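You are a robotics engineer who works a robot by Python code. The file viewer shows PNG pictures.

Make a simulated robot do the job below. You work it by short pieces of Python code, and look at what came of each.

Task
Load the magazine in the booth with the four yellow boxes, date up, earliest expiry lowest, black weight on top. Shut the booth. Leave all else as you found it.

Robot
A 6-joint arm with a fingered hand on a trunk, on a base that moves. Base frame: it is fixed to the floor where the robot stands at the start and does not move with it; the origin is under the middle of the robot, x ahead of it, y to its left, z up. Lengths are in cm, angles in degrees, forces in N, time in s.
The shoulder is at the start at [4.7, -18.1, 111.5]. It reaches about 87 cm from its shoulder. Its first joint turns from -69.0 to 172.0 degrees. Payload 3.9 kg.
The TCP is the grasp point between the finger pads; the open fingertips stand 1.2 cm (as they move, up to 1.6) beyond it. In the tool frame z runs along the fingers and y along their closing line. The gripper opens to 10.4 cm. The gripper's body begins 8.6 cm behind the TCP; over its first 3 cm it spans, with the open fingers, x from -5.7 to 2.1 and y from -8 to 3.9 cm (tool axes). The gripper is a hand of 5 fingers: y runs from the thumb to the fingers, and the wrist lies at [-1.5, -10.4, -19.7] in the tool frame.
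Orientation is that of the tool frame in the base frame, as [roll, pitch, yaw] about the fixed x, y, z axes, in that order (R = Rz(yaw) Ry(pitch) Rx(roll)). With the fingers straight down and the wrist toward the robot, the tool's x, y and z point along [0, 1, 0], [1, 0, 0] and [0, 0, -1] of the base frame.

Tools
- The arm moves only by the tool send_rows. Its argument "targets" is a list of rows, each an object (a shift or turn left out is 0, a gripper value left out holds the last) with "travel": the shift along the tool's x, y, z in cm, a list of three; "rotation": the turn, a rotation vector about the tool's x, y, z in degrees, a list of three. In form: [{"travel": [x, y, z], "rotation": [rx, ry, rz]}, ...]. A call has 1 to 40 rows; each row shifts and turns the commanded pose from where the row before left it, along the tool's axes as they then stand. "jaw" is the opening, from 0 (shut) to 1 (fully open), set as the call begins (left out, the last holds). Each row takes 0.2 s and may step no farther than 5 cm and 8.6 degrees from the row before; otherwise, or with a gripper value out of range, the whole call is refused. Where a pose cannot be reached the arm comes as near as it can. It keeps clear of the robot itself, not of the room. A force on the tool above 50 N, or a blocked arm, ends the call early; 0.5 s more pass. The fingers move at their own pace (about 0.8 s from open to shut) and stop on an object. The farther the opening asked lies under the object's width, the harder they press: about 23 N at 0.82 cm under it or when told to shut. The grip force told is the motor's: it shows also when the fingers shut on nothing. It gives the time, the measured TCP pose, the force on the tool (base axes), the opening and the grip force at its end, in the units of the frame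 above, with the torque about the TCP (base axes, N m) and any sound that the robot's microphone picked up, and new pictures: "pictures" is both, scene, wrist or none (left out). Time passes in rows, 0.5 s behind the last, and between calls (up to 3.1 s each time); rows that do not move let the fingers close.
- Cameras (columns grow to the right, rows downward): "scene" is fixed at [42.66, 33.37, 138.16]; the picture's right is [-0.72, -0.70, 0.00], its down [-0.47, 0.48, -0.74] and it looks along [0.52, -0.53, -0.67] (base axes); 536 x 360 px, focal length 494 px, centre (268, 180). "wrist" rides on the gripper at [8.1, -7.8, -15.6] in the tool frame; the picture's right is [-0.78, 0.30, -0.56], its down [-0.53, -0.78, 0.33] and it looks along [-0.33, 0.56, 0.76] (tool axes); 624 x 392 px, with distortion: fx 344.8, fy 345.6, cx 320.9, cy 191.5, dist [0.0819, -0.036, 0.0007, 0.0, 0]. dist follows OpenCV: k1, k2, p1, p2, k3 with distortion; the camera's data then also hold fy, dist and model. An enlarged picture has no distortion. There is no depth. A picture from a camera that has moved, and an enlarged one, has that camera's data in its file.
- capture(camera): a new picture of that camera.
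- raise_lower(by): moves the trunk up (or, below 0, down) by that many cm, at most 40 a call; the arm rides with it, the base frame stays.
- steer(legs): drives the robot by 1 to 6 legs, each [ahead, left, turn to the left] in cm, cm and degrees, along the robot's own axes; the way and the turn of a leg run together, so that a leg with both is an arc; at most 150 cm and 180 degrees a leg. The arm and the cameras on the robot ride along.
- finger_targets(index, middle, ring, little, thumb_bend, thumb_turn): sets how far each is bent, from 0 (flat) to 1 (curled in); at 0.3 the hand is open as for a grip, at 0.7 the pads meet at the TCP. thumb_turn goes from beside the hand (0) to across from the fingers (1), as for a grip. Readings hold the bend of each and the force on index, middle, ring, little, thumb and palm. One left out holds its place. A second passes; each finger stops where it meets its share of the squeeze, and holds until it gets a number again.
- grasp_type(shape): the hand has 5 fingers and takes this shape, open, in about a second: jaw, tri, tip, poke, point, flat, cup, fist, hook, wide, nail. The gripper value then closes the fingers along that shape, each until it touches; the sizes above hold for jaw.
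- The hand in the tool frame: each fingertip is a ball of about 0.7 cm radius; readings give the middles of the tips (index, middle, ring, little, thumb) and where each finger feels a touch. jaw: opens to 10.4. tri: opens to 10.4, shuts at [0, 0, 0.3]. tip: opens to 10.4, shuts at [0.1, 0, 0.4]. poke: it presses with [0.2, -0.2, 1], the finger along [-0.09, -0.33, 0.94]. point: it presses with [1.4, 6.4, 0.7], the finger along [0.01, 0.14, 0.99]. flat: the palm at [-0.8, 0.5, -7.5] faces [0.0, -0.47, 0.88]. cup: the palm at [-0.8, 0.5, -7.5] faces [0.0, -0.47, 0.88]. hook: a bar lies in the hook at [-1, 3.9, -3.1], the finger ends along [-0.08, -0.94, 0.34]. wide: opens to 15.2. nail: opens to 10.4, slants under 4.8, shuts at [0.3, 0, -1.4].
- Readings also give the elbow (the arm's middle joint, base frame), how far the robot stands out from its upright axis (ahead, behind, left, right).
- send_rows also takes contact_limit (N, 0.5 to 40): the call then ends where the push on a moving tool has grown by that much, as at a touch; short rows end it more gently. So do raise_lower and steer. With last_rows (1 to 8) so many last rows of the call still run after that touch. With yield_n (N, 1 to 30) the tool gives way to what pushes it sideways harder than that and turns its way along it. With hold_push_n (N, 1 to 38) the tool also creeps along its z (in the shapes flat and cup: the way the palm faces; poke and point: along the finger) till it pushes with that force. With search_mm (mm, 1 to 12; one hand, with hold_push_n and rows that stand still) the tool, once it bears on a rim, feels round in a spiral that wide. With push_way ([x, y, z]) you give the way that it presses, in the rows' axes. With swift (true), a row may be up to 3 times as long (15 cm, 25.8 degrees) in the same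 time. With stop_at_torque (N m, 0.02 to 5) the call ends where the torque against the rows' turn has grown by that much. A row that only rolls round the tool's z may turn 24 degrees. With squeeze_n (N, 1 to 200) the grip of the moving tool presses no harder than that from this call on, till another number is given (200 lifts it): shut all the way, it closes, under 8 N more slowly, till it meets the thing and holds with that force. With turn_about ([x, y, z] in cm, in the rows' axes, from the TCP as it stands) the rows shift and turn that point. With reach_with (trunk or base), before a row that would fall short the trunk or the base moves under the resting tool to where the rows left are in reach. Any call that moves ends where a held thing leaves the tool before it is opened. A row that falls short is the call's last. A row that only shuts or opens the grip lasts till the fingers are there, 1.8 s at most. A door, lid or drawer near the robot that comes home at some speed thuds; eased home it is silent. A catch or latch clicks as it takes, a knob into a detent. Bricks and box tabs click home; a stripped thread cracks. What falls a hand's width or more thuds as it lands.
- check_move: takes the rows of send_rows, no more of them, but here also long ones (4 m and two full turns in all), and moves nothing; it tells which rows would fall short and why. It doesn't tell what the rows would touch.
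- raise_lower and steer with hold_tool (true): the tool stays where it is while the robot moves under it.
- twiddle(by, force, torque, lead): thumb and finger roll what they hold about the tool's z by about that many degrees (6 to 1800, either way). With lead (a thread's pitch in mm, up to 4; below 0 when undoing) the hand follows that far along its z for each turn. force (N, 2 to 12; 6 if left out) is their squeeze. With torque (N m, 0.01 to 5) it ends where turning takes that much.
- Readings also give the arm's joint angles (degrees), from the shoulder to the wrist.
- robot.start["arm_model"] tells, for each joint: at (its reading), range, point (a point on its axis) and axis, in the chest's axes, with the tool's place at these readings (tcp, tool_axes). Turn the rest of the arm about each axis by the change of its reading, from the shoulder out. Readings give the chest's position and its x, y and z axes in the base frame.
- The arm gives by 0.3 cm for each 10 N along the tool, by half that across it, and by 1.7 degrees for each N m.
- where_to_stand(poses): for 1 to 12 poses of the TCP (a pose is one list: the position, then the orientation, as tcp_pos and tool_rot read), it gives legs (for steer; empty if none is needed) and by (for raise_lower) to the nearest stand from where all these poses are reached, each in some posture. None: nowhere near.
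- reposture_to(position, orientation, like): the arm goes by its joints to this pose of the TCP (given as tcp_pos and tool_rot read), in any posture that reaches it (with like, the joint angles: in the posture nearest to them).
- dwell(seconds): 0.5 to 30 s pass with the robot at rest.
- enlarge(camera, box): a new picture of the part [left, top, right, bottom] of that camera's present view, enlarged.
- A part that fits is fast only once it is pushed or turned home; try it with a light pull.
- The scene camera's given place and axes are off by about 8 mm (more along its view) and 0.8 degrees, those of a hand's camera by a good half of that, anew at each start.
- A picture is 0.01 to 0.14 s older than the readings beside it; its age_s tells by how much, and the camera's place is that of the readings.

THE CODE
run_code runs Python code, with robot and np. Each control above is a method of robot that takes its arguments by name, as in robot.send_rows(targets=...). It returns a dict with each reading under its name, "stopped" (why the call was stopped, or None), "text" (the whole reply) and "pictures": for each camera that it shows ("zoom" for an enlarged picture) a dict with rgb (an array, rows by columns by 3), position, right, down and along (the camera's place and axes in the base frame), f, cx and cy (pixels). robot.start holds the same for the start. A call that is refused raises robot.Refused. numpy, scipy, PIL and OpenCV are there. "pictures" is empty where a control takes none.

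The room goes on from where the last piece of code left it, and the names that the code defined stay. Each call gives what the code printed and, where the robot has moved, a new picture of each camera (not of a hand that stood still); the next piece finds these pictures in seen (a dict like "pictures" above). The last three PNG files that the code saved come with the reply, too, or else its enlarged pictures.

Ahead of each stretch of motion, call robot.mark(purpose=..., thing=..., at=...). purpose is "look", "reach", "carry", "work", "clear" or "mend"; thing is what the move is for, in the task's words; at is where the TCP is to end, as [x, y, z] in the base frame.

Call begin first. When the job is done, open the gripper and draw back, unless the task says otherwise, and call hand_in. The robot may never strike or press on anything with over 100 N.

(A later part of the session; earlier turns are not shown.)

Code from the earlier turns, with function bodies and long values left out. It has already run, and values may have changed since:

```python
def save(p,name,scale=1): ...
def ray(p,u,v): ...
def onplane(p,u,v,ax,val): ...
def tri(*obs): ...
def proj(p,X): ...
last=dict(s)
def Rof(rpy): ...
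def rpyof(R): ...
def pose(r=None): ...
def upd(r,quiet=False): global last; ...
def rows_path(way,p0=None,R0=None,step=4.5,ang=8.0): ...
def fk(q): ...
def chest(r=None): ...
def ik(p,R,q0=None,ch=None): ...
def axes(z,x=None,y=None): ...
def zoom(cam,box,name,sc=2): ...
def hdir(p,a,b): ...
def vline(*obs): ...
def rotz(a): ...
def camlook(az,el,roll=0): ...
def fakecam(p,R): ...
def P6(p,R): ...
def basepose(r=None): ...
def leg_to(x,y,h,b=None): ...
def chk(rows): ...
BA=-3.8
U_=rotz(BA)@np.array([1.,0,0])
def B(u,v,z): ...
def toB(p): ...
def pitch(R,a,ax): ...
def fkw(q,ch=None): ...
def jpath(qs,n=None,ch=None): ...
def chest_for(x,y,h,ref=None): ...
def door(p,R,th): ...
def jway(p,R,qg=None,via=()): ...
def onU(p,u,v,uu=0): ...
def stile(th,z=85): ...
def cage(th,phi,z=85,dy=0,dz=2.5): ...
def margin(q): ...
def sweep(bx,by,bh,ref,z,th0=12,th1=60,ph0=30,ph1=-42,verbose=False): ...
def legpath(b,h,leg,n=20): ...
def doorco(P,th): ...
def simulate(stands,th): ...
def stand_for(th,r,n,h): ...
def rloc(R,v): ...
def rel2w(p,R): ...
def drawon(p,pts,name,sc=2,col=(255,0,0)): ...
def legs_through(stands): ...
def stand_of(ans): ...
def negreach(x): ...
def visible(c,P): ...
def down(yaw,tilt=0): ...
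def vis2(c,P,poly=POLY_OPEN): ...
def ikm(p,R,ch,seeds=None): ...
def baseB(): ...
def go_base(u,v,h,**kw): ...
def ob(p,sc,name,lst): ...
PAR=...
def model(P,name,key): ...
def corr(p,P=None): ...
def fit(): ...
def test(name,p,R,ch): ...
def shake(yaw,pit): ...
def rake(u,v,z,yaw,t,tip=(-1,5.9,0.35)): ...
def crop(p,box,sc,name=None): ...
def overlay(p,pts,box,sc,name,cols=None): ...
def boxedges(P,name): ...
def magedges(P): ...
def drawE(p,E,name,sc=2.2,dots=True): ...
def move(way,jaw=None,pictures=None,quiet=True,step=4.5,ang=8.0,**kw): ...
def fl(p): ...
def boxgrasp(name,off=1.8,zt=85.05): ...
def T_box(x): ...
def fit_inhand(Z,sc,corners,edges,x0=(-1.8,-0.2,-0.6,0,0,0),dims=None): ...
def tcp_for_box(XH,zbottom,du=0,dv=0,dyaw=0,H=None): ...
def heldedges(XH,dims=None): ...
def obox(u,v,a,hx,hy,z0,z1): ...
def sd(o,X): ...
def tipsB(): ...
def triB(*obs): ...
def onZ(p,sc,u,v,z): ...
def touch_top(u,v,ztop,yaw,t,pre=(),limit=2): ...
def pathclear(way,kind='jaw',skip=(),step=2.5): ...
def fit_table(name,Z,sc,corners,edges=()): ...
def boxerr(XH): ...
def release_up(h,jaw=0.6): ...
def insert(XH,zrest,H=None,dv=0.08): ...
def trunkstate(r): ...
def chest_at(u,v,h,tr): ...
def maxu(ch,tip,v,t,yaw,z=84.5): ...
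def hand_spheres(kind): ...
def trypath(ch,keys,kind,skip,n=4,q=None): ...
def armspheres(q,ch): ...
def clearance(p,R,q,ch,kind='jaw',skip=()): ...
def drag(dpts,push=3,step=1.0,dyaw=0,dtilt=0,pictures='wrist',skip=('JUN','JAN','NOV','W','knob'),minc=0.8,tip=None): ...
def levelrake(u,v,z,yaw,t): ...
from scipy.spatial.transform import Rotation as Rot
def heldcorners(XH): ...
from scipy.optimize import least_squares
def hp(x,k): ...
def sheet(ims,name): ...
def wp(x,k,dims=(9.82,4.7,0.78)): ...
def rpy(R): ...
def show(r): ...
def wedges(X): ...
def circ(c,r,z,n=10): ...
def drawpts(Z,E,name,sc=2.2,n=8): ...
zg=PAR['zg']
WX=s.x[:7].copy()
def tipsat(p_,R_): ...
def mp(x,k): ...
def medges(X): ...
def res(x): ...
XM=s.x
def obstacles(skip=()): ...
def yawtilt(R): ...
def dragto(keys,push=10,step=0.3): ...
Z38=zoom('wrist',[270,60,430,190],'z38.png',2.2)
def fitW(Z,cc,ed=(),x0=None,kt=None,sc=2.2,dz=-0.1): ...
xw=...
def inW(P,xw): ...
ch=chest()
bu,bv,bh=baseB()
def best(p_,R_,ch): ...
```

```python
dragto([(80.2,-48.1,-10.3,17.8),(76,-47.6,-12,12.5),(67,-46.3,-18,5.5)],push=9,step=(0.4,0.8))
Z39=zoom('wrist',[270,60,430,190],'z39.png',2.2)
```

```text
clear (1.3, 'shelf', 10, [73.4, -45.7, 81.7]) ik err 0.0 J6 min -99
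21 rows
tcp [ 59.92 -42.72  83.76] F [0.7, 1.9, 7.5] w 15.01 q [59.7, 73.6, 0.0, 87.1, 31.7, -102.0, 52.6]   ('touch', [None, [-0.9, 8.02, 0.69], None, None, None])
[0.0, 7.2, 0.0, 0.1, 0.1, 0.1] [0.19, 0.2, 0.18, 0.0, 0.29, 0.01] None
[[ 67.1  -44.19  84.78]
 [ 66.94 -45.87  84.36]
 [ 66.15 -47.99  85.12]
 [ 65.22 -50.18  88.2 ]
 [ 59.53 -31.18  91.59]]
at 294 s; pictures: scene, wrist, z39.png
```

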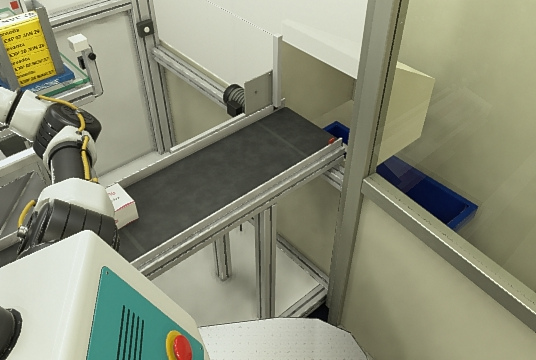

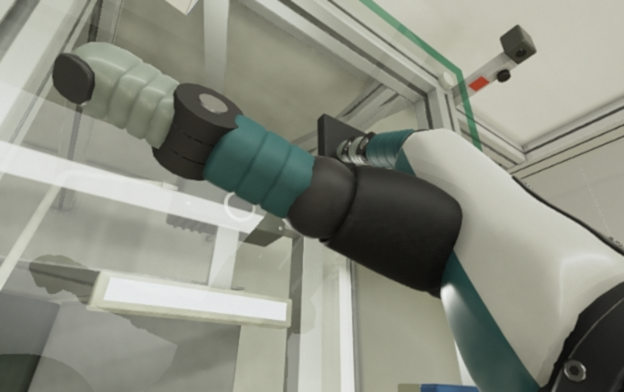

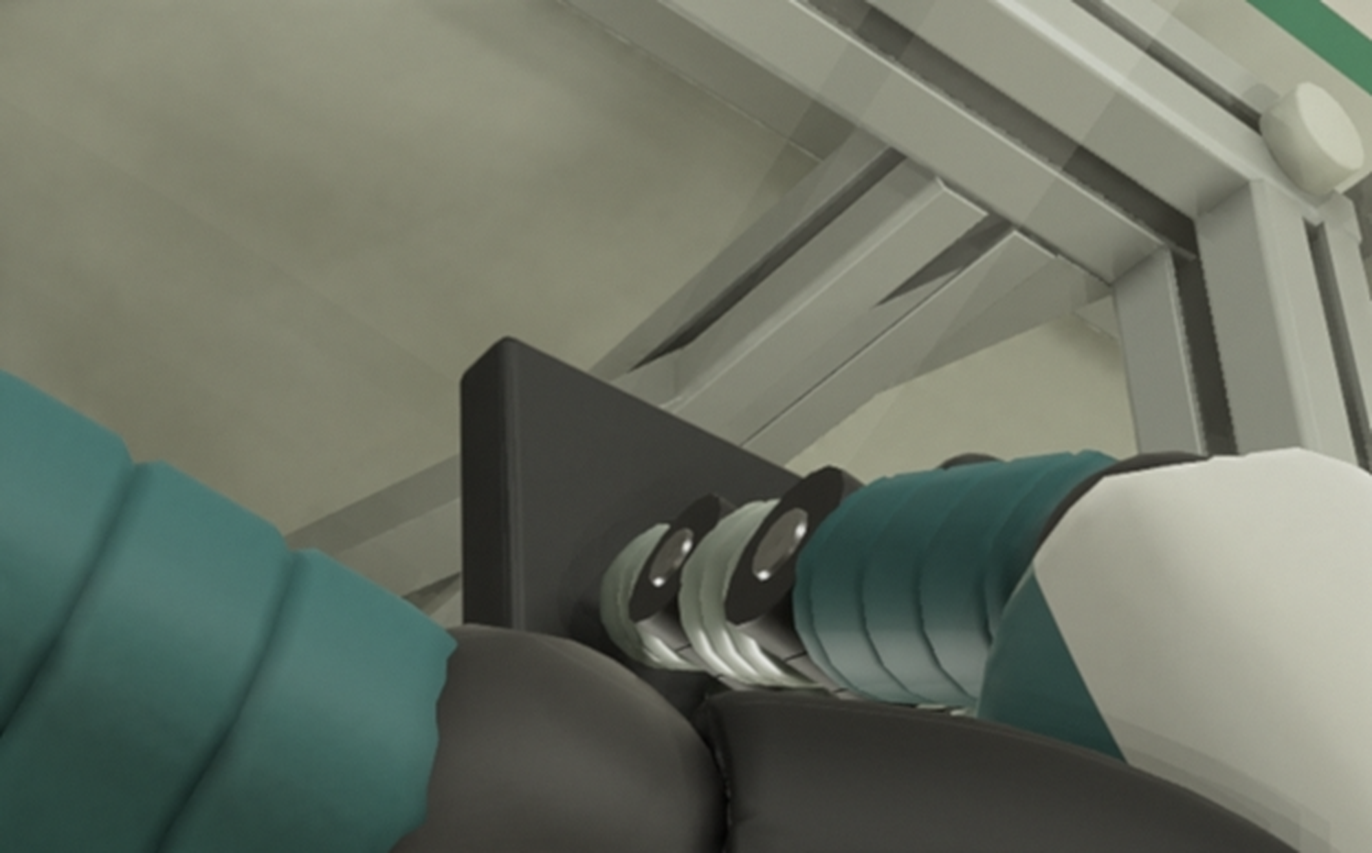

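```python
xw=fitW(Z39,{(-1,1,1):(507,334),(-1,1,0):(461,380)},[((-1,1,1),(1,1,1),(800,478)),((-1,1,0),(-1,-1,0),(463,622)),((-1,1,1),(-1,-1,1),(514,625))],(68.5,-48,-85),dz=-0.1)
gy=xw[2]+90; print('grip yaw',gy)
ch=chest(); q=np.array(last['joint angles'])
p,R=pose()
Rg=down(BA+np.clip(gy,-8,8),6)
pg=B(xw[0],xw[1],zg+2.95)
ph=pg-Rg[:,2]*5.0
for P_ in (ph,pg):
    q2,e=ik(P_,Rg,np.array([95,60,0,50,14,-85,25.]),ch)[:2]; print(q2.round(0),e,clearance(P_,Rg,q2,ch,'jaw',('W','knob','shelf')))
Rmid=Rot.from_matrix(R)*Rot.from_rotvec(0.25*Rot.from_matrix(R.T@Rg).as_rotvec())
way=[(p+np.array([0,0,4.0])+0.8*U_,Rmid.as_matrix(),2.0),(ph,Rg,3.0)]
c=pathclear(way,'rake',('W','knob'))
assert c>0.8
robot.mark(purpose='reach',thing='black weight',at=[float(x) for x in pg])
move(way,pictures='none')
r=robot.grasp_type(shape='jaw'); upd(r); print(r['bend'],r['fingertips'])
```

```text
W [ 68.33 -47.97 -88.77  -0.1 ] [-0.7  2.   0.7 -1.8  0.2  1.2 -1.2  0.2]
grip yaw 1.227819149535577
[119.  55.   0.  34.  -1. -84.  -3.] 1.8242688179863642e-14 (6.0, 'mag', 12)
[101.  60.   0.  45.  13. -84.   3.] 2.609763205263691e-11 (2.4, 'mag', 18)
clear (5.1, 'mag', 21, [62.5, -44.0, 88.5]) ik err 0.0 J6 min -105
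tcp [ 67.58 -48.16  90.12] F [-0.2, 0.4, 0.2] w 15.02 q [117.2, 55.8, 0.0, 37.2, 0.3, -86.0, -2.5]   
tcp [ 67.57 -48.13  90.1 ] F [0.4, -0.4, -0.5] q [117.2, 55.8, 0.0, 37.1, 0.4, -86.1, -2.5] None 
[0.3, 0.3, 0.29, 0.27, 0.27, 0.93] [[0.58, 5.95, 0.36], [-1.08, 5.93, 0.36], [-2.83, 5.97, 0.05], [-4.4, 5.93, -2.04], [0.58, -6.0, 0.23]]
at 297 s; pictures: scene, wrist
```

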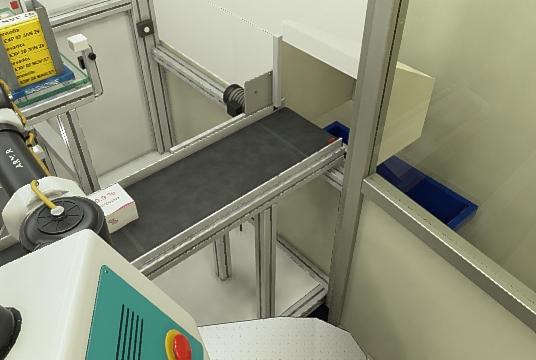

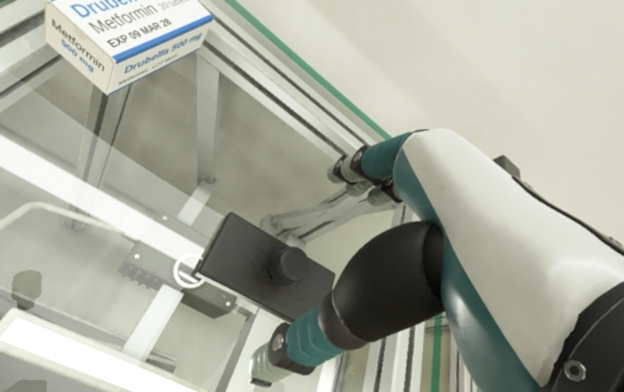

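```python
Z40=zoom('wrist',[175,195,375,335],'z40.png',2.2)
X=np.r_[xw[:3],WX[3:]]
drawpts(Z40,wedges(X)+circ(X,1.1,zg+WX[6]-0.1)+circ(X,1.1,zg+1.7)+medges(XM),'o.png')
print(Z40['rgb'].shape)
```

```text
(388, 624, 3)
at 297 s; pictures: z40.png, o.png
```

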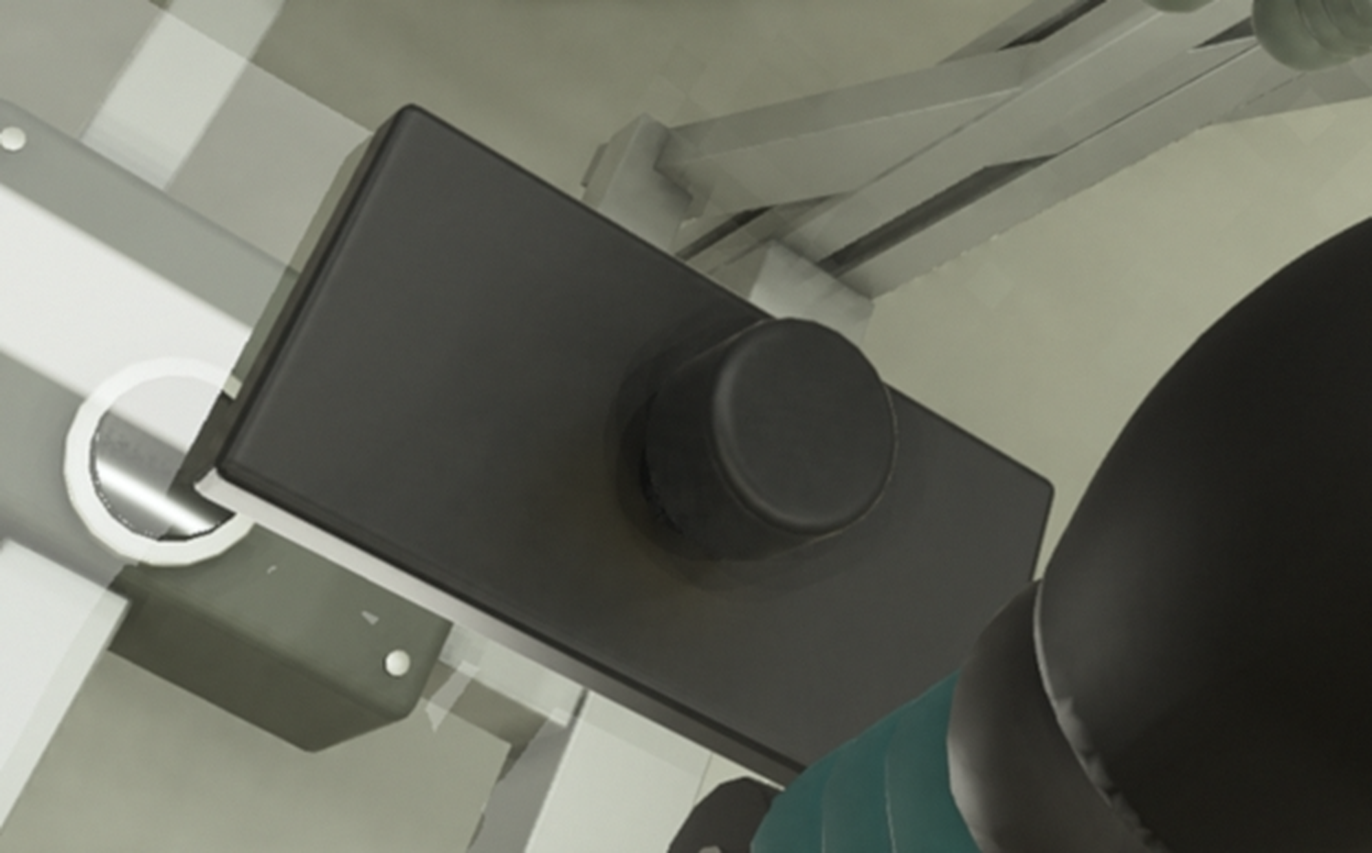

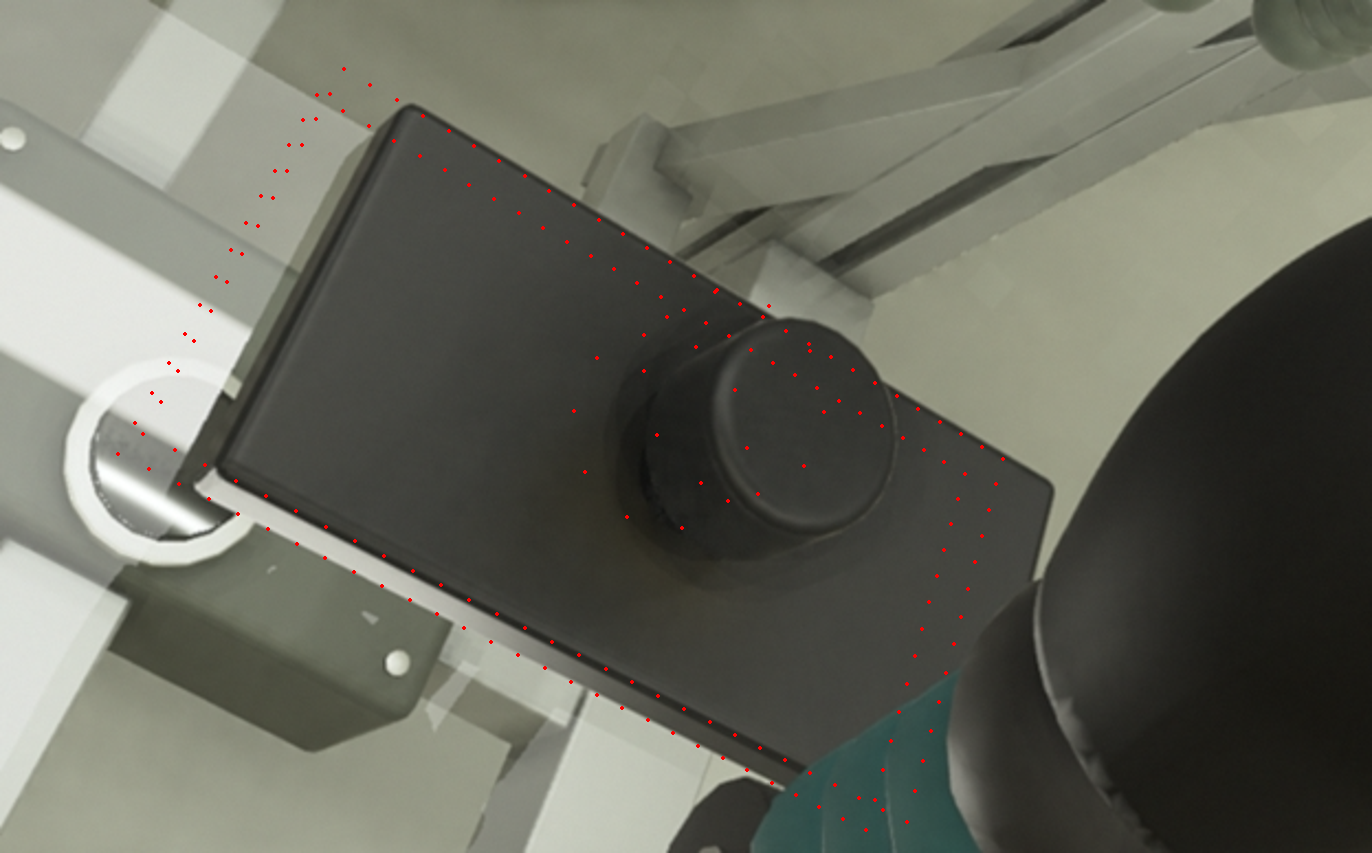

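```python
xw=fitW(Z40,{(-1,1,1):(411,100),(-1,-1,1):(215,470),(-1,-1,0):(192,487),(1,1,1):(1057,484)},[((-1,-1,1),(1,-1,1),(800,772))],xw[:3],kt=(804,426),dz=-0.05)
gy=xw[2]+90
Rg=down(BA+gy,6)
knob=B(xw[0],xw[1],zg+xw[3]+2.55)          # middle of the knob's head
pg=knob-Rg@np.array([-0.2,0,0.37])
print(toB(pg),gy)
ch=chest(); q2,e=ik(pg,Rg,np.array([95,60,0,50,14,-85,25.]),ch)[:2]; print(q2.round(0),e,clearance(pg,Rg,q2,ch,'jaw',('W','knob','shelf')))
robot.mark(purpose='reach',thing='black weight',at=[float(x) for x in pg])
move([(pg-Rg[:,2]*1.5,Rg,1.0),(pg,Rg,0.5)],jaw=0.42,contact_limit=4,pictures='wrist')
print(last['fingertips']); print(tipsB()); print(toB(knob))
Z41=zoom('wrist',[230,170,430,320],'z41.png',2.2)
```

```text
W [ 68.36 -48.79 -88.98   0.02] [-2.3  4.   2.9 -1.8 -0.9  0.2 -4.1  4.8  4.2  0.4 -1.6  3.6]
[ 68.31 -48.59  85.9 ] 1.0228321721467921
[100.  61.   0.  46.  14. -84.   3.] 1.010871636090514e-11 (2.2, 'mag', 18)
tcp [ 68.25 -48.68  85.9 ] F [-0.7, 0.1, 0.4] w 4.46 q [99.7, 61.3, 0.0, 47.2, 14.8, -84.9, 3.6]   
[[0.58, 2.86, 0.37], [-1.11, 2.85, 0.45], [-2.7, 2.99, 0.09], [-4.28, 3.23, -1.17], [0.02, -2.87, 0.26]]
[[ 71.12 -48.06  85.83]
 [ 71.14 -49.75  85.74]
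 [ 71.27 -51.34  86.11]
 [ 71.4  -52.93  87.38]
 [ 65.42 -48.7   85.34]]
[ 68.36 -48.79  85.53]
at 300 s; pictures: scene, wrist, z41.png
```

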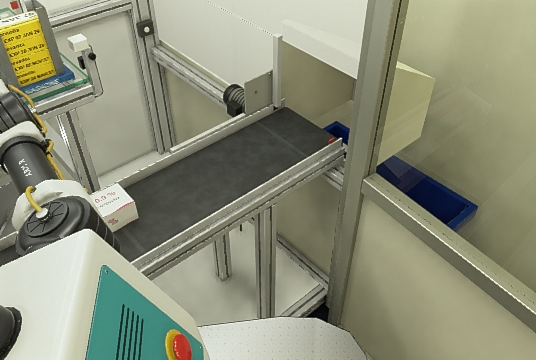

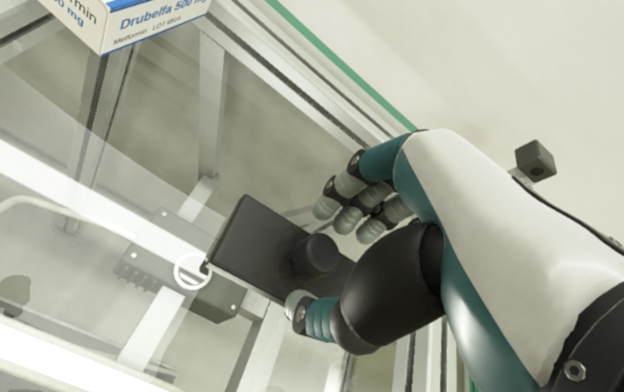

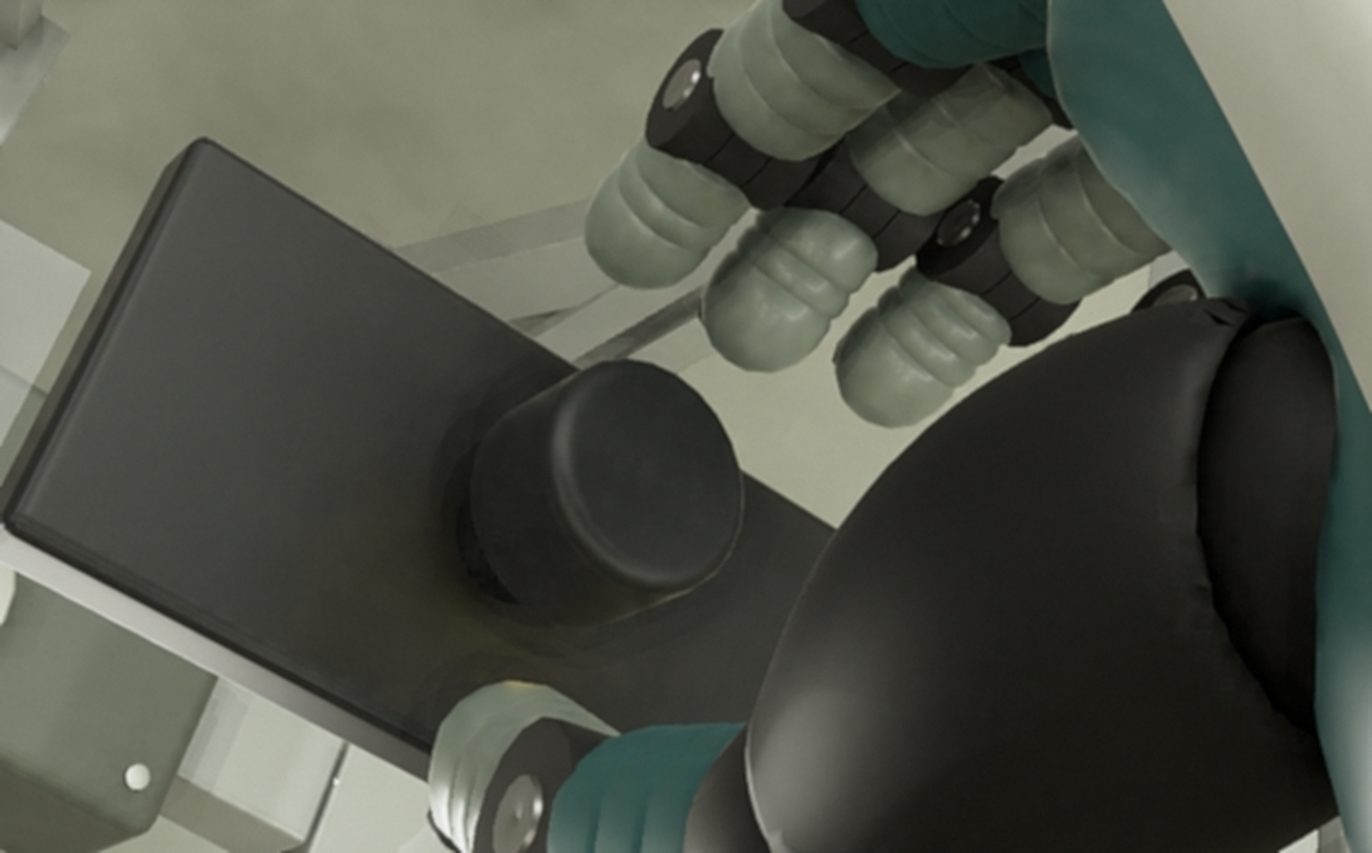

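```python
z0=[{'travel':[0,0,0]}]
r=robot.send_rows(targets=z0*2,jaw=0.0,squeeze_n=16); upd(r)
print(r['width'],r['finger forces'],r['fingertips'],r.get('touch'))
p,R=pose()
robot.mark(purpose='carry',thing='black weight',at=[float(x) for x in B(49.5,-57.4,98.95)])
move([(p+np.array([0,0,0.8]),R,0.4),(p+np.array([0,0,3.0]),R,1.1)],pictures='wrist')
print(last['text'][:700])
Z42=zoom('wrist',[195,175,395,325],'z42.png',2.2)
```

```text
tcp [ 68.23 -48.64  85.92] F [-1.0, -0.2, 0.8] q [99.8, 61.3, 0.0, 47.2, 14.8, -84.9, 3.6] None 
1.55 [6.3, 2.4, 0.0, 0.1, 8.5, 0.1] [[0.64, 1.46, 0.44], [-1.11, 1.45, 0.36], [-2.79, 0.88, 0.09], [-4.3, 1.04, -1.18], [0.09, -1.63, 0.25]] [[0.41, 1.0, 0.43], [-0.73, 1.0, 0.36], None, None, [-0.11, -1.1, 0.27]]
tcp [ 68.43 -48.62  88.9 ] F [0.3, -0.3, -1.8] w 1.43 q [114.3, 57.1, 0.0, 37.5, 3.3, -83.6, -2.1]   ('touch', [[0.41, 1.16, 0.42], [-0.8, 1.03, 0.27], None, None, [-0.1, -1.11, 0.33]])
time: 302.9
tcp_pos: [159.86, 10.25, 88.9]
tool_rot: [174.0, -0.3, 87.1]
contact_force: [0.3, -0.3, -1.8]
wrist_torque: [-0.02, -0.03, 0.03]
width: 1.43
finger_force: 15.6
shape: jaw
bend: [0.64, 0.66, 0.7, 0.7, 0.63, 1.0]
finger forces: [10.8, 5.7, 0.0, 0.0, 14.3, 0.1]
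fingertips: [[0.59, 1.49, 0.31], [-1.05, 1.26, 0.37], [-2.8, 0.73, 0.05], [-4.34, 0.96, -1.14], [0.03, -1.64, 0.31]]
touch: [[0.41, 1.16, 0.42], [-0.8, 1.03, 0.27], -, -, [-0.1, -1.11, 0.33]]
joint angles: [114.3, 57.1, 0.0, 37.5, 3.3, -83.6, -2.1]
elbow: [121.39, 18.23, 92.4]
joints allow a turn about the tool's z of: [40.0, -10.0]
trunk travel left (down, up): [-4.3, 41.4]
robot x, y, heading: [66.94, 23.29, 50.6]
stands ou
at 303 s; pictures: scene, wrist, z42.png
```

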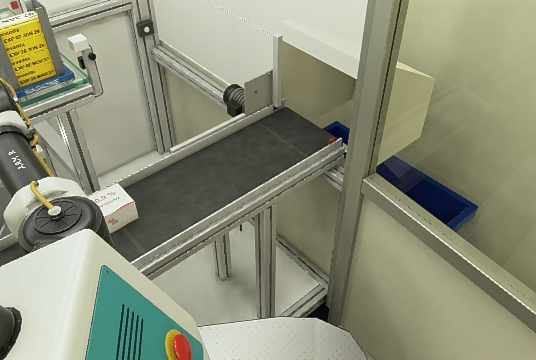

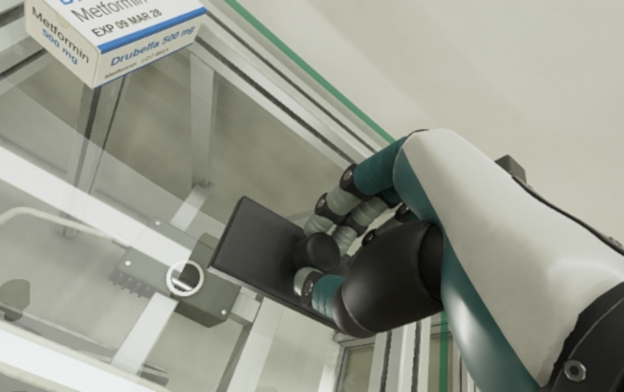

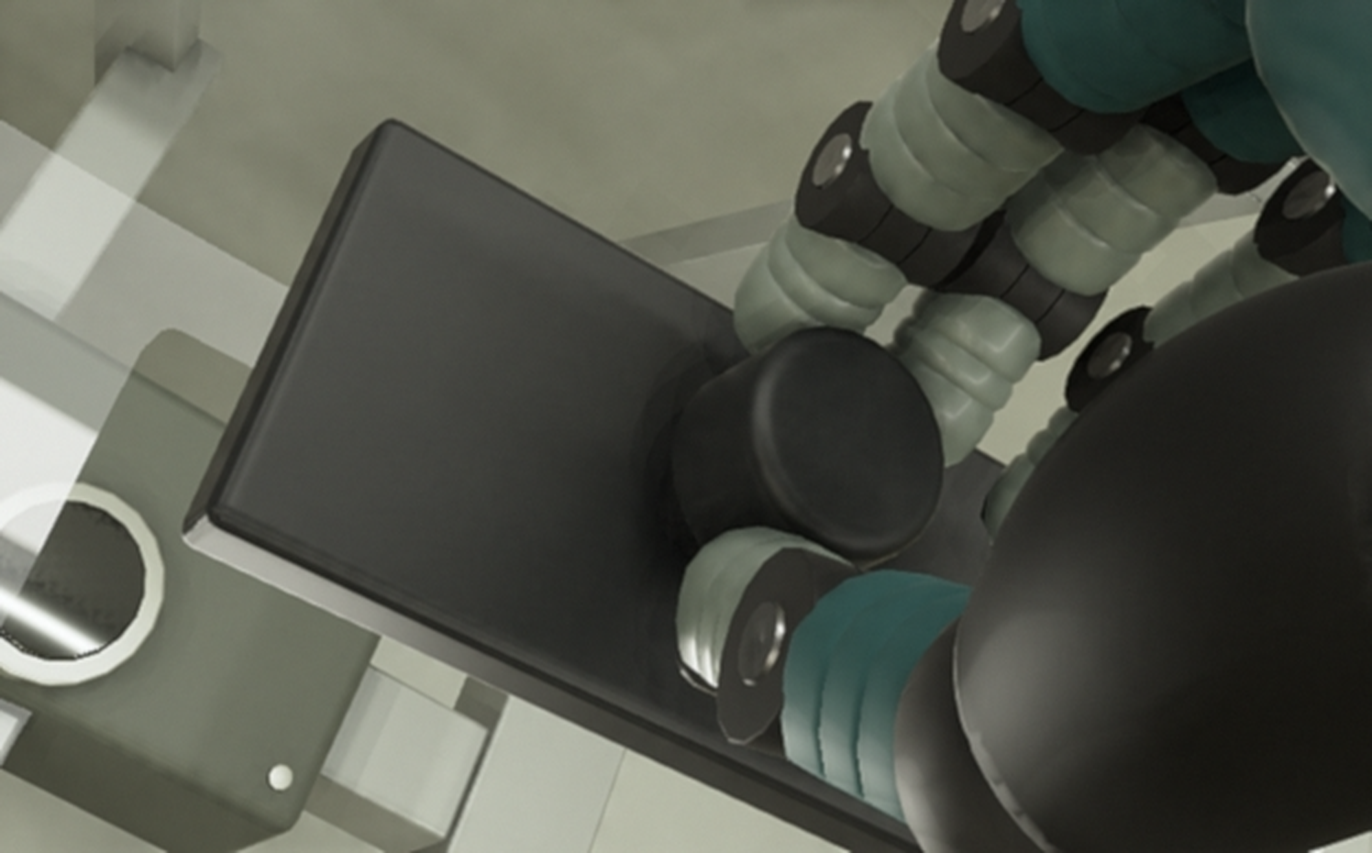

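```python
bu,bv,bh=baseB()
HU,HV,HH=-26.0,-41.0,32
def seqtest(u,v,z,yaw,t=6,verbose=False):
    q=np.array(last['joint angles']); p0,R0=pose(); P1=B(u,v,z); R1=down(BA+yaw,t); out=[]
    dR=Rot.from_matrix(R0.T@R1).as_rotvec()
    steps=[(p0+(P1-p0)*s,R0@Rot.from_rotvec(dR*s).as_matrix(),chest()) for s in np.linspace(0.2,1,5)]
    steps+=[(P1+[0,0,18*s],R1,chest_at(bu,bv,bh,-18+18*s)) for s in np.linspace(0.2,1,5)]
    steps+=[(P1+[0,0,18],R1,chest_at(bu+(HU-bu)*s,bv+(HV-bv)*s,bh+(HH-bh)*s,0)) for s in np.linspace(0.25,1,4)]
    P3=B(49.5,-57.4,103.2); R3=down(BA,6); dR=Rot.from_matrix(R1.T@R3).as_rotvec()
    steps+=[(P1+[0,0,18]+(P3-P1-[0,0,18])*s,R1@Rot.from_rotvec(dR*s).as_matrix(),chest_at(HU,HV,HH,0)) for s in np.linspace(0.25,1,4)]
    for p_,R_,c_ in steps:
        q,e=ik(p_,R_,q,c_)[:2]; out.append(np.r_[q[[0,1,3,4,5,6]],np.max(e),clearance(p_,R_,q,c_,'jaw',('W','knob'))[0]])
    o=np.array(out)
    if verbose: print(o.round(1))
    return 'err %.1f J2max %.0f J6min %.0f J4min %.0f clr %.1f'%(o[:,6].max(),o[:,1].max(),o[:,4].min(),o[:,2].min(),o[:,7].min())
for u,v in ((62,-46),(60,-44),(58,-44),(58,-41),(56,-42)):
    for yaw in (0,-10,-20): print(u,v,yaw,seqtest(u,v,87.5,yaw))
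```

```text
62 -46 0 err 0.3 J2max 84 J6min -101 J4min 15 clr 2.4
62 -46 -10 err 9.2 J2max 72 J6min -98 J4min 2 clr 3.3
62 -46 -20 err 9.2 J2max 64 J6min -103 J4min 2 clr 3.5
60 -44 0 err 0.8 J2max 83 J6min -101 J4min 37 clr 3.1
60 -44 -10 err 0.0 J2max 80 J6min -101 J4min 33 clr 3.5
60 -44 -20 err 0.0 J2max 65 J6min -107 J4min 24 clr 3.9
58 -44 0 err 1.8 J2max 83 J6min -101 J4min 50 clr 2.3
58 -44 -10 err 1.0 J2max 82 J6min -102 J4min 46 clr 2.7
58 -44 -20 err 0.0 J2max 76 J6min -108 J4min 40 clr 3.1
58 -41 0 err 0.7 J2max 83 J6min -101 J4min 46 clr 4.2
58 -41 -10 err 0.0 J2max 73 J6min -106 J4min 42 clr 4.5
58 -41 -20 err 0.0 J2max 63 J6min -112 J4min 35 clr 4.8
56 -42 0 err 2.0 J2max 83 J6min -101 J4min 56 clr 3.0
56 -42 -10 err 1.1 J2max 82 J6min -105 J4min 54 clr 3.4
56 -42 -20 err 0.0 J2max 75 J6min -112 J4min 48 clr 3.6
at 303 s; pictures: none, as the robot has not moved
```

```python
print(seqtest(59.3,-43,88.0,-12,verbose=True))
way=[(B(59.3,-43,88.0),down(BA-12,6),2.0)]
assert pathclear(way,'jaw',('W','knob'))>0.8
move(way,pictures='none')
r=robot.raise_lower(by=18); upd(r); print(r['width'],r['finger forces'],r['trunk travel left (down, up)'] if 'trunk travel left (down, up)' in r else '')
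if not r['stopped']:
    b=B(HU,HV,0); leg=leg_to(b[0],b[1],HH+BA); print(leg)
    r=robot.steer(legs=[[float(x) for x in leg]],hold_tool=True); upd(r)
print(r['text'][:900]); print(baseB())
Z43=zoom('wrist',[195,175,395,325],'z43.png',2.2)
```

```text
[[ 100.7   59.7   51.9   11.1  -90.2    7.     0.     4.7]
 [  90.6   62.6   63.    16.9  -95.1   16.     0.     4.4]
 [  82.4   65.5   71.9   21.5  -98.9   24.8    0.     4.3]
 [  75.6   68.3   79.4   25.4 -102.    33.3    0.     4. ]
 [  70.1   70.7   85.8   28.6 -105.    41.4    0.     4.4]
 [  70.5   63.9   81.5   20.4 -104.3   37.1    0.     5.6]
 [  70.4   59.1   77.6   14.4 -103.    34.2    0.     7.6]
 [  69.9   55.4   73.9    9.9 -101.2   32.2    0.     9.3]
 [  69.3   52.6   70.5    6.3  -99.3   30.9    0.    10.5]
 [  68.9   50.3   67.2    3.4  -97.6   29.9    0.    12.6]
 [  76.1   39.7   60.8   -4.9  -94.5   26.2    0.    12.6]
 [  81.5   30.8   53.7  -10.5  -90.6   24.7    0.    12.6]
 [  86.5   22.9   45.4  -14.6  -85.9   24.7    0.    12.6]
 [  92.    15.6   34.5  -17.9  -80.    26.     0.    12.6]
 [  81.8   20.3   55.   -10.1  -89.4   19.9    0.     9.4]
 [  74.2   26.2   69.1   -1.6  -95.8   17.     0.     7. ]
 [  66.7   33.8   80.6    8.9 -100.1   17.     0.     5.9]
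 [  58.    44.2   90.5   22.7 -101.1   20.6    0.     5.7]]
err 0.0 J2max 71 J6min -105 J4min 34 clr 4.0
clear (4.0, 'mag', 21, [60.8, -43.9, 88.1]) ik err 0.0 J6 min -105
tcp [ 59.18 -43.17  88.01] F [-0.2, 0.3, -1.8] w 1.29 q [69.0, 72.4, 0.0, 86.7, 30.8, -104.8, 42.1]   ('touch', [[0.55, 1.11, 0.36], [-0.84, 1.01, 0.25], None, None, [0.01, -1.11, 0.31]])
tcp [ 59.3  -43.05 105.79] F [0.1, 0.4, -1.2] q [67.7, 51.5, 0.0, 69.9, 4.8, -99.0, 30.4] None 
1.28 [11.3, 4.7, 0.0, 0.1, 13.3, 0.0] [-22.3, 23.4]
[-0.09487914424409899, 1.151519971021245, -22.542440920193517]
tcp [ 59.29 -43.35 106.05] F [0.5, -0.1, -0.8] q [91.1, 16.0, 0.0, 37.9, -17.5, -82.2, 25.1] None 
time: 312.0
tcp_pos: [151.09, 16.12, 106.05]
tool_rot: [174.1, 0.1, 74.2]
contact_force: [0.5, -0.1, -0.8]
wrist_torque: [-0.03, 0.03, -0.01]
width: 1.29
finger_force: 15.8
shape: jaw
bend: [0.65, 0.66, 0.7, 0.7, 0.63, 1.0]
finger forces: [12.4, 6.4, 0.1, 0.0, 14.7, 0.1]
fingertips: [[0.6, 1.42, 0.39], [-1.08, 1.36, 0.37], [-2.8, 0.73, 0.05], [-4.34, 0.96, -1.14], [-0.14, -1.72, 0.28]]
touch: [[0.37, 0.98, 0.44], [-0.72, 0.87, 0.38], -, -, [-0.17, -1.22, 0.32]]
joint angles: [91.1, 16.0, 0.0, 37.9, -17.5, -82.2, 25.1]
elbow: [111.48, 17.78, 110.26]
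trunk travel left (down, up): [-22.2, 23.5]
robot x, y, heading: [65.85, 24.58, 28.2]
stands out: [75.0, 29.8, 28.4, 53.6]
chest position: [67.14, 24.84, 111.69]
chest axes: [[0.8712, 0.4681, -0.1479], [-0.4729, 0.8811, 0.0032], [0.1318, 0.0672, 0.989]]
[-26.32 -40.55  32.02]
at 312 s; pictures: scene, wrist, z43.png
```

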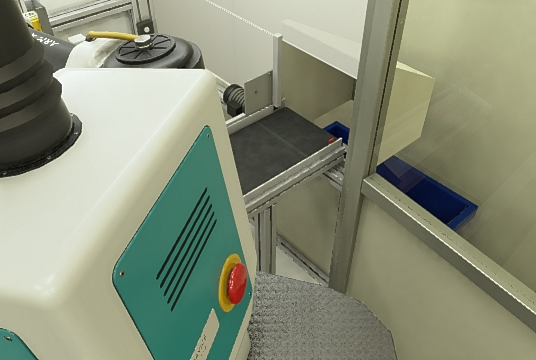

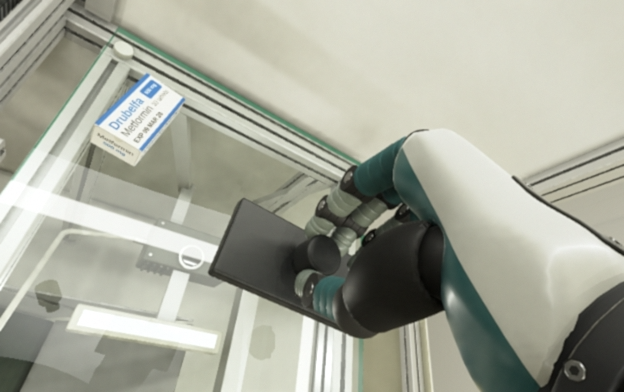

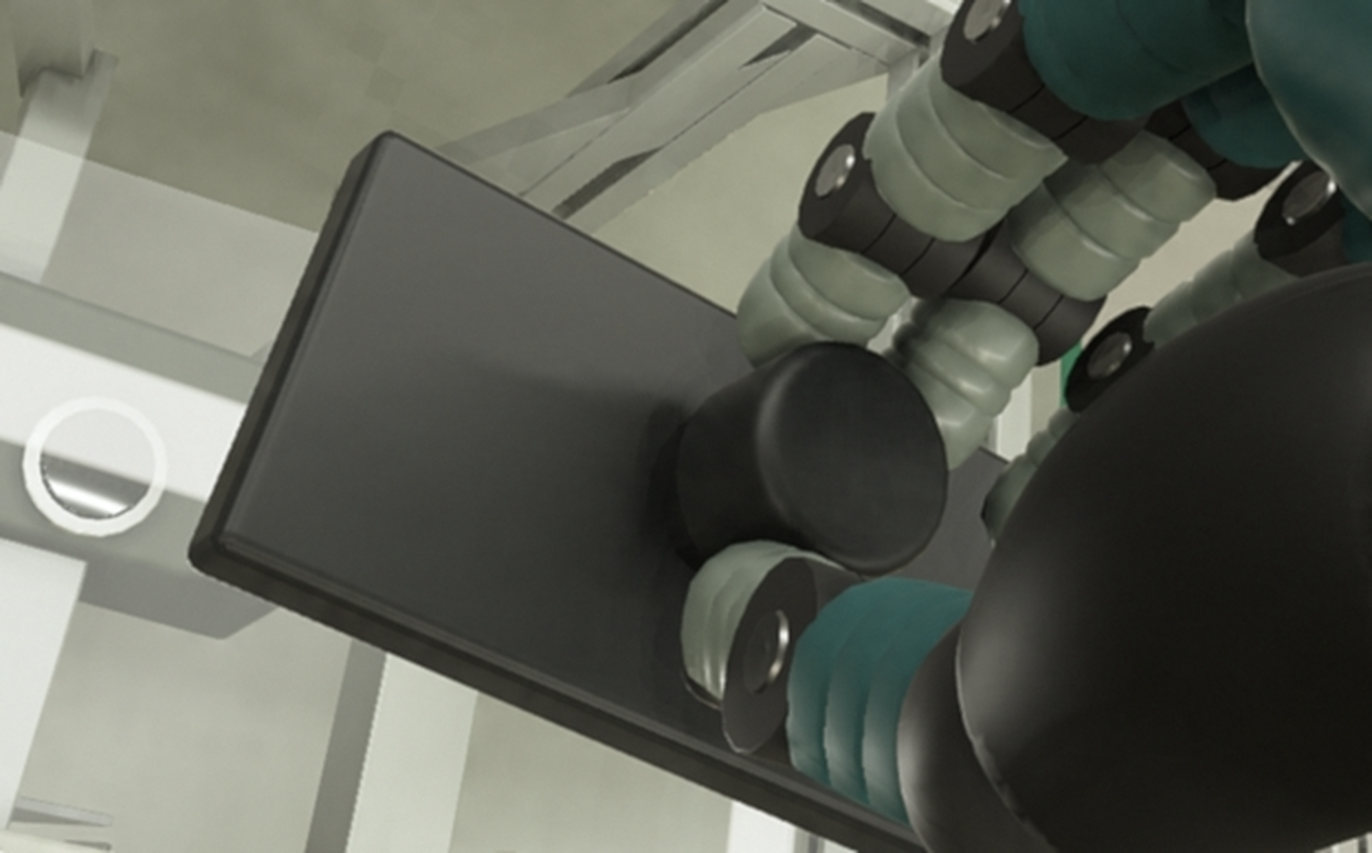

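```python
WL,WW,WH,WK=9.78,4.78,0.82,2.6
def hpw(x,k):
    t,Rb=T_box(x); p_,Rt=pose()
    return p_+Rt@(t+Rb@np.array([k[0]*WL/2,k[1]*WW/2,k[2]*WH]))
def fitWH(Z,cs,ed,kt,x0,sc=2.2):
    pz_=corr(Z); P=lambda x,k: np.ravel(proj(pz_,hpw(x,k)))*sc
    def res(x):
        o=[]
        for k,uv in cs.items(): o+=list(P(x,k)-np.array(uv))
        for k1,k2,uv in ed:
            a=P(x,k1);b=P(x,k2);d=(b-a)/np.linalg.norm(b-a);e=np.array(uv)-a;o.append(d[0]*e[1]-d[1]*e[0])
        o+=list(P(x,(0,0,-WK/WH))-np.array(kt))
        return np.array(o)
    s=least_squares(res,x0); print('in hand',s.x.round(2),s.fun.round(1)); return s.x
XW42=fitWH(Z42,{},[],(0,0),[0,0,2,6,0,0]) if False else None
XW=fitWH(Z43,{(1,1,0):(386,127),(1,-1,0):(212,543),(1,-1,1):(185,561),(1,1,1):(352,156)},
  [((1,1,0),(-1,1,0),(737,315)),((1,1,0),(-1,1,0),(1008,460)),((1,-1,1),(-1,-1,1),(838,852)),((1,-1,1),(-1,-1,1),(477,690))],(855,459),[-0.2,-0.2,2,6,0,0])
t,Rb=T_box(XW); print('knob mid in tool',t+Rb@np.array([0,0,-1.75]))
pw,Rw=tcp_for_box(XW,99.9,H=WH); print(toB(pw),yawtilt(Rw))
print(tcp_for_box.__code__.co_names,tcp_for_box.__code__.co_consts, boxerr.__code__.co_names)
```

```text
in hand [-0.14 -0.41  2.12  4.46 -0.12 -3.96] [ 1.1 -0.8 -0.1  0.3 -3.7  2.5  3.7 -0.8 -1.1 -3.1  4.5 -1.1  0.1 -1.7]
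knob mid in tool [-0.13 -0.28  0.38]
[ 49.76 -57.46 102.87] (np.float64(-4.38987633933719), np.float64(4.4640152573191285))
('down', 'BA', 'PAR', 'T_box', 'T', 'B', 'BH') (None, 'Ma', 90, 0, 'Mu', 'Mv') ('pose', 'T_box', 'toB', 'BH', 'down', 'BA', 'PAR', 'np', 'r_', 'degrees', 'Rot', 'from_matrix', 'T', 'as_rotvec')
at 312 s; pictures: none, as the robot has not moved
```

```python
def werr(XW):
    c=toB(hpw(XW,(0,0,1))); t,Rb=T_box(XW); Rt=pose()[1]@Rb; R0_=down(BA+PAR['Ma']+90,0)
    return np.r_[c[0]-PAR['Mu'],c[1]-PAR['Mv'],c[2]].round(2), np.degrees(Rot.from_matrix(R0_.T@Rt).as_rotvec()).round(1)
pe=tcp_for_box(XW,96.0,H=WH)[0]
robot.mark(purpose='carry',thing='black weight',at=[float(x) for x in pe])
way=[tcp_for_box(XW,101.0,du=0.3,dv=0.8,H=WH)+(2.5,), tcp_for_box(XW,99.3,du=-0.05,dv=0.0,H=WH)+(0.6,)]
assert pathclear(way,'jaw',('W','knob'))>0.8
move(way,pictures='wrist'); print(werr(XW))
Z44=zoom('wrist',[175,170,425,370],'z44.png',2.2)
def wheld(x):
    E=[]; c=[(-1,-1),(1,-1),(1,1),(-1,1)]
    for i in range(4):
        for z in (0,1): E.append((hpw(x,c[i]+(z,)),hpw(x,c[(i+1)%4]+(z,))))
    return E
drawpts(Z44,wheld(XW)+magedges(PAR),'o.png')
```

```text
clear (4.9, 'mag', 41, [49.7, -57.5, 102.3]) ik err 0.0 J6 min -104
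tcp [ 49.8  -57.32 102.25] F [0.3, -0.2, -1.2] w 1.29 q [58.6, 42.5, 0.0, 90.0, 18.6, -103.2, 23.4]   ('touch', [[0.29, 1.07, 0.42], [-0.85, 0.86, 0.39], None, None, [-0.12, -1.18, 0.23]])
(array([ 0.05,  0.15, 99.28]), array([-0.3,  0.2,  0.3]))
at 315 s; pictures: scene, wrist, z44.png, o.png
```

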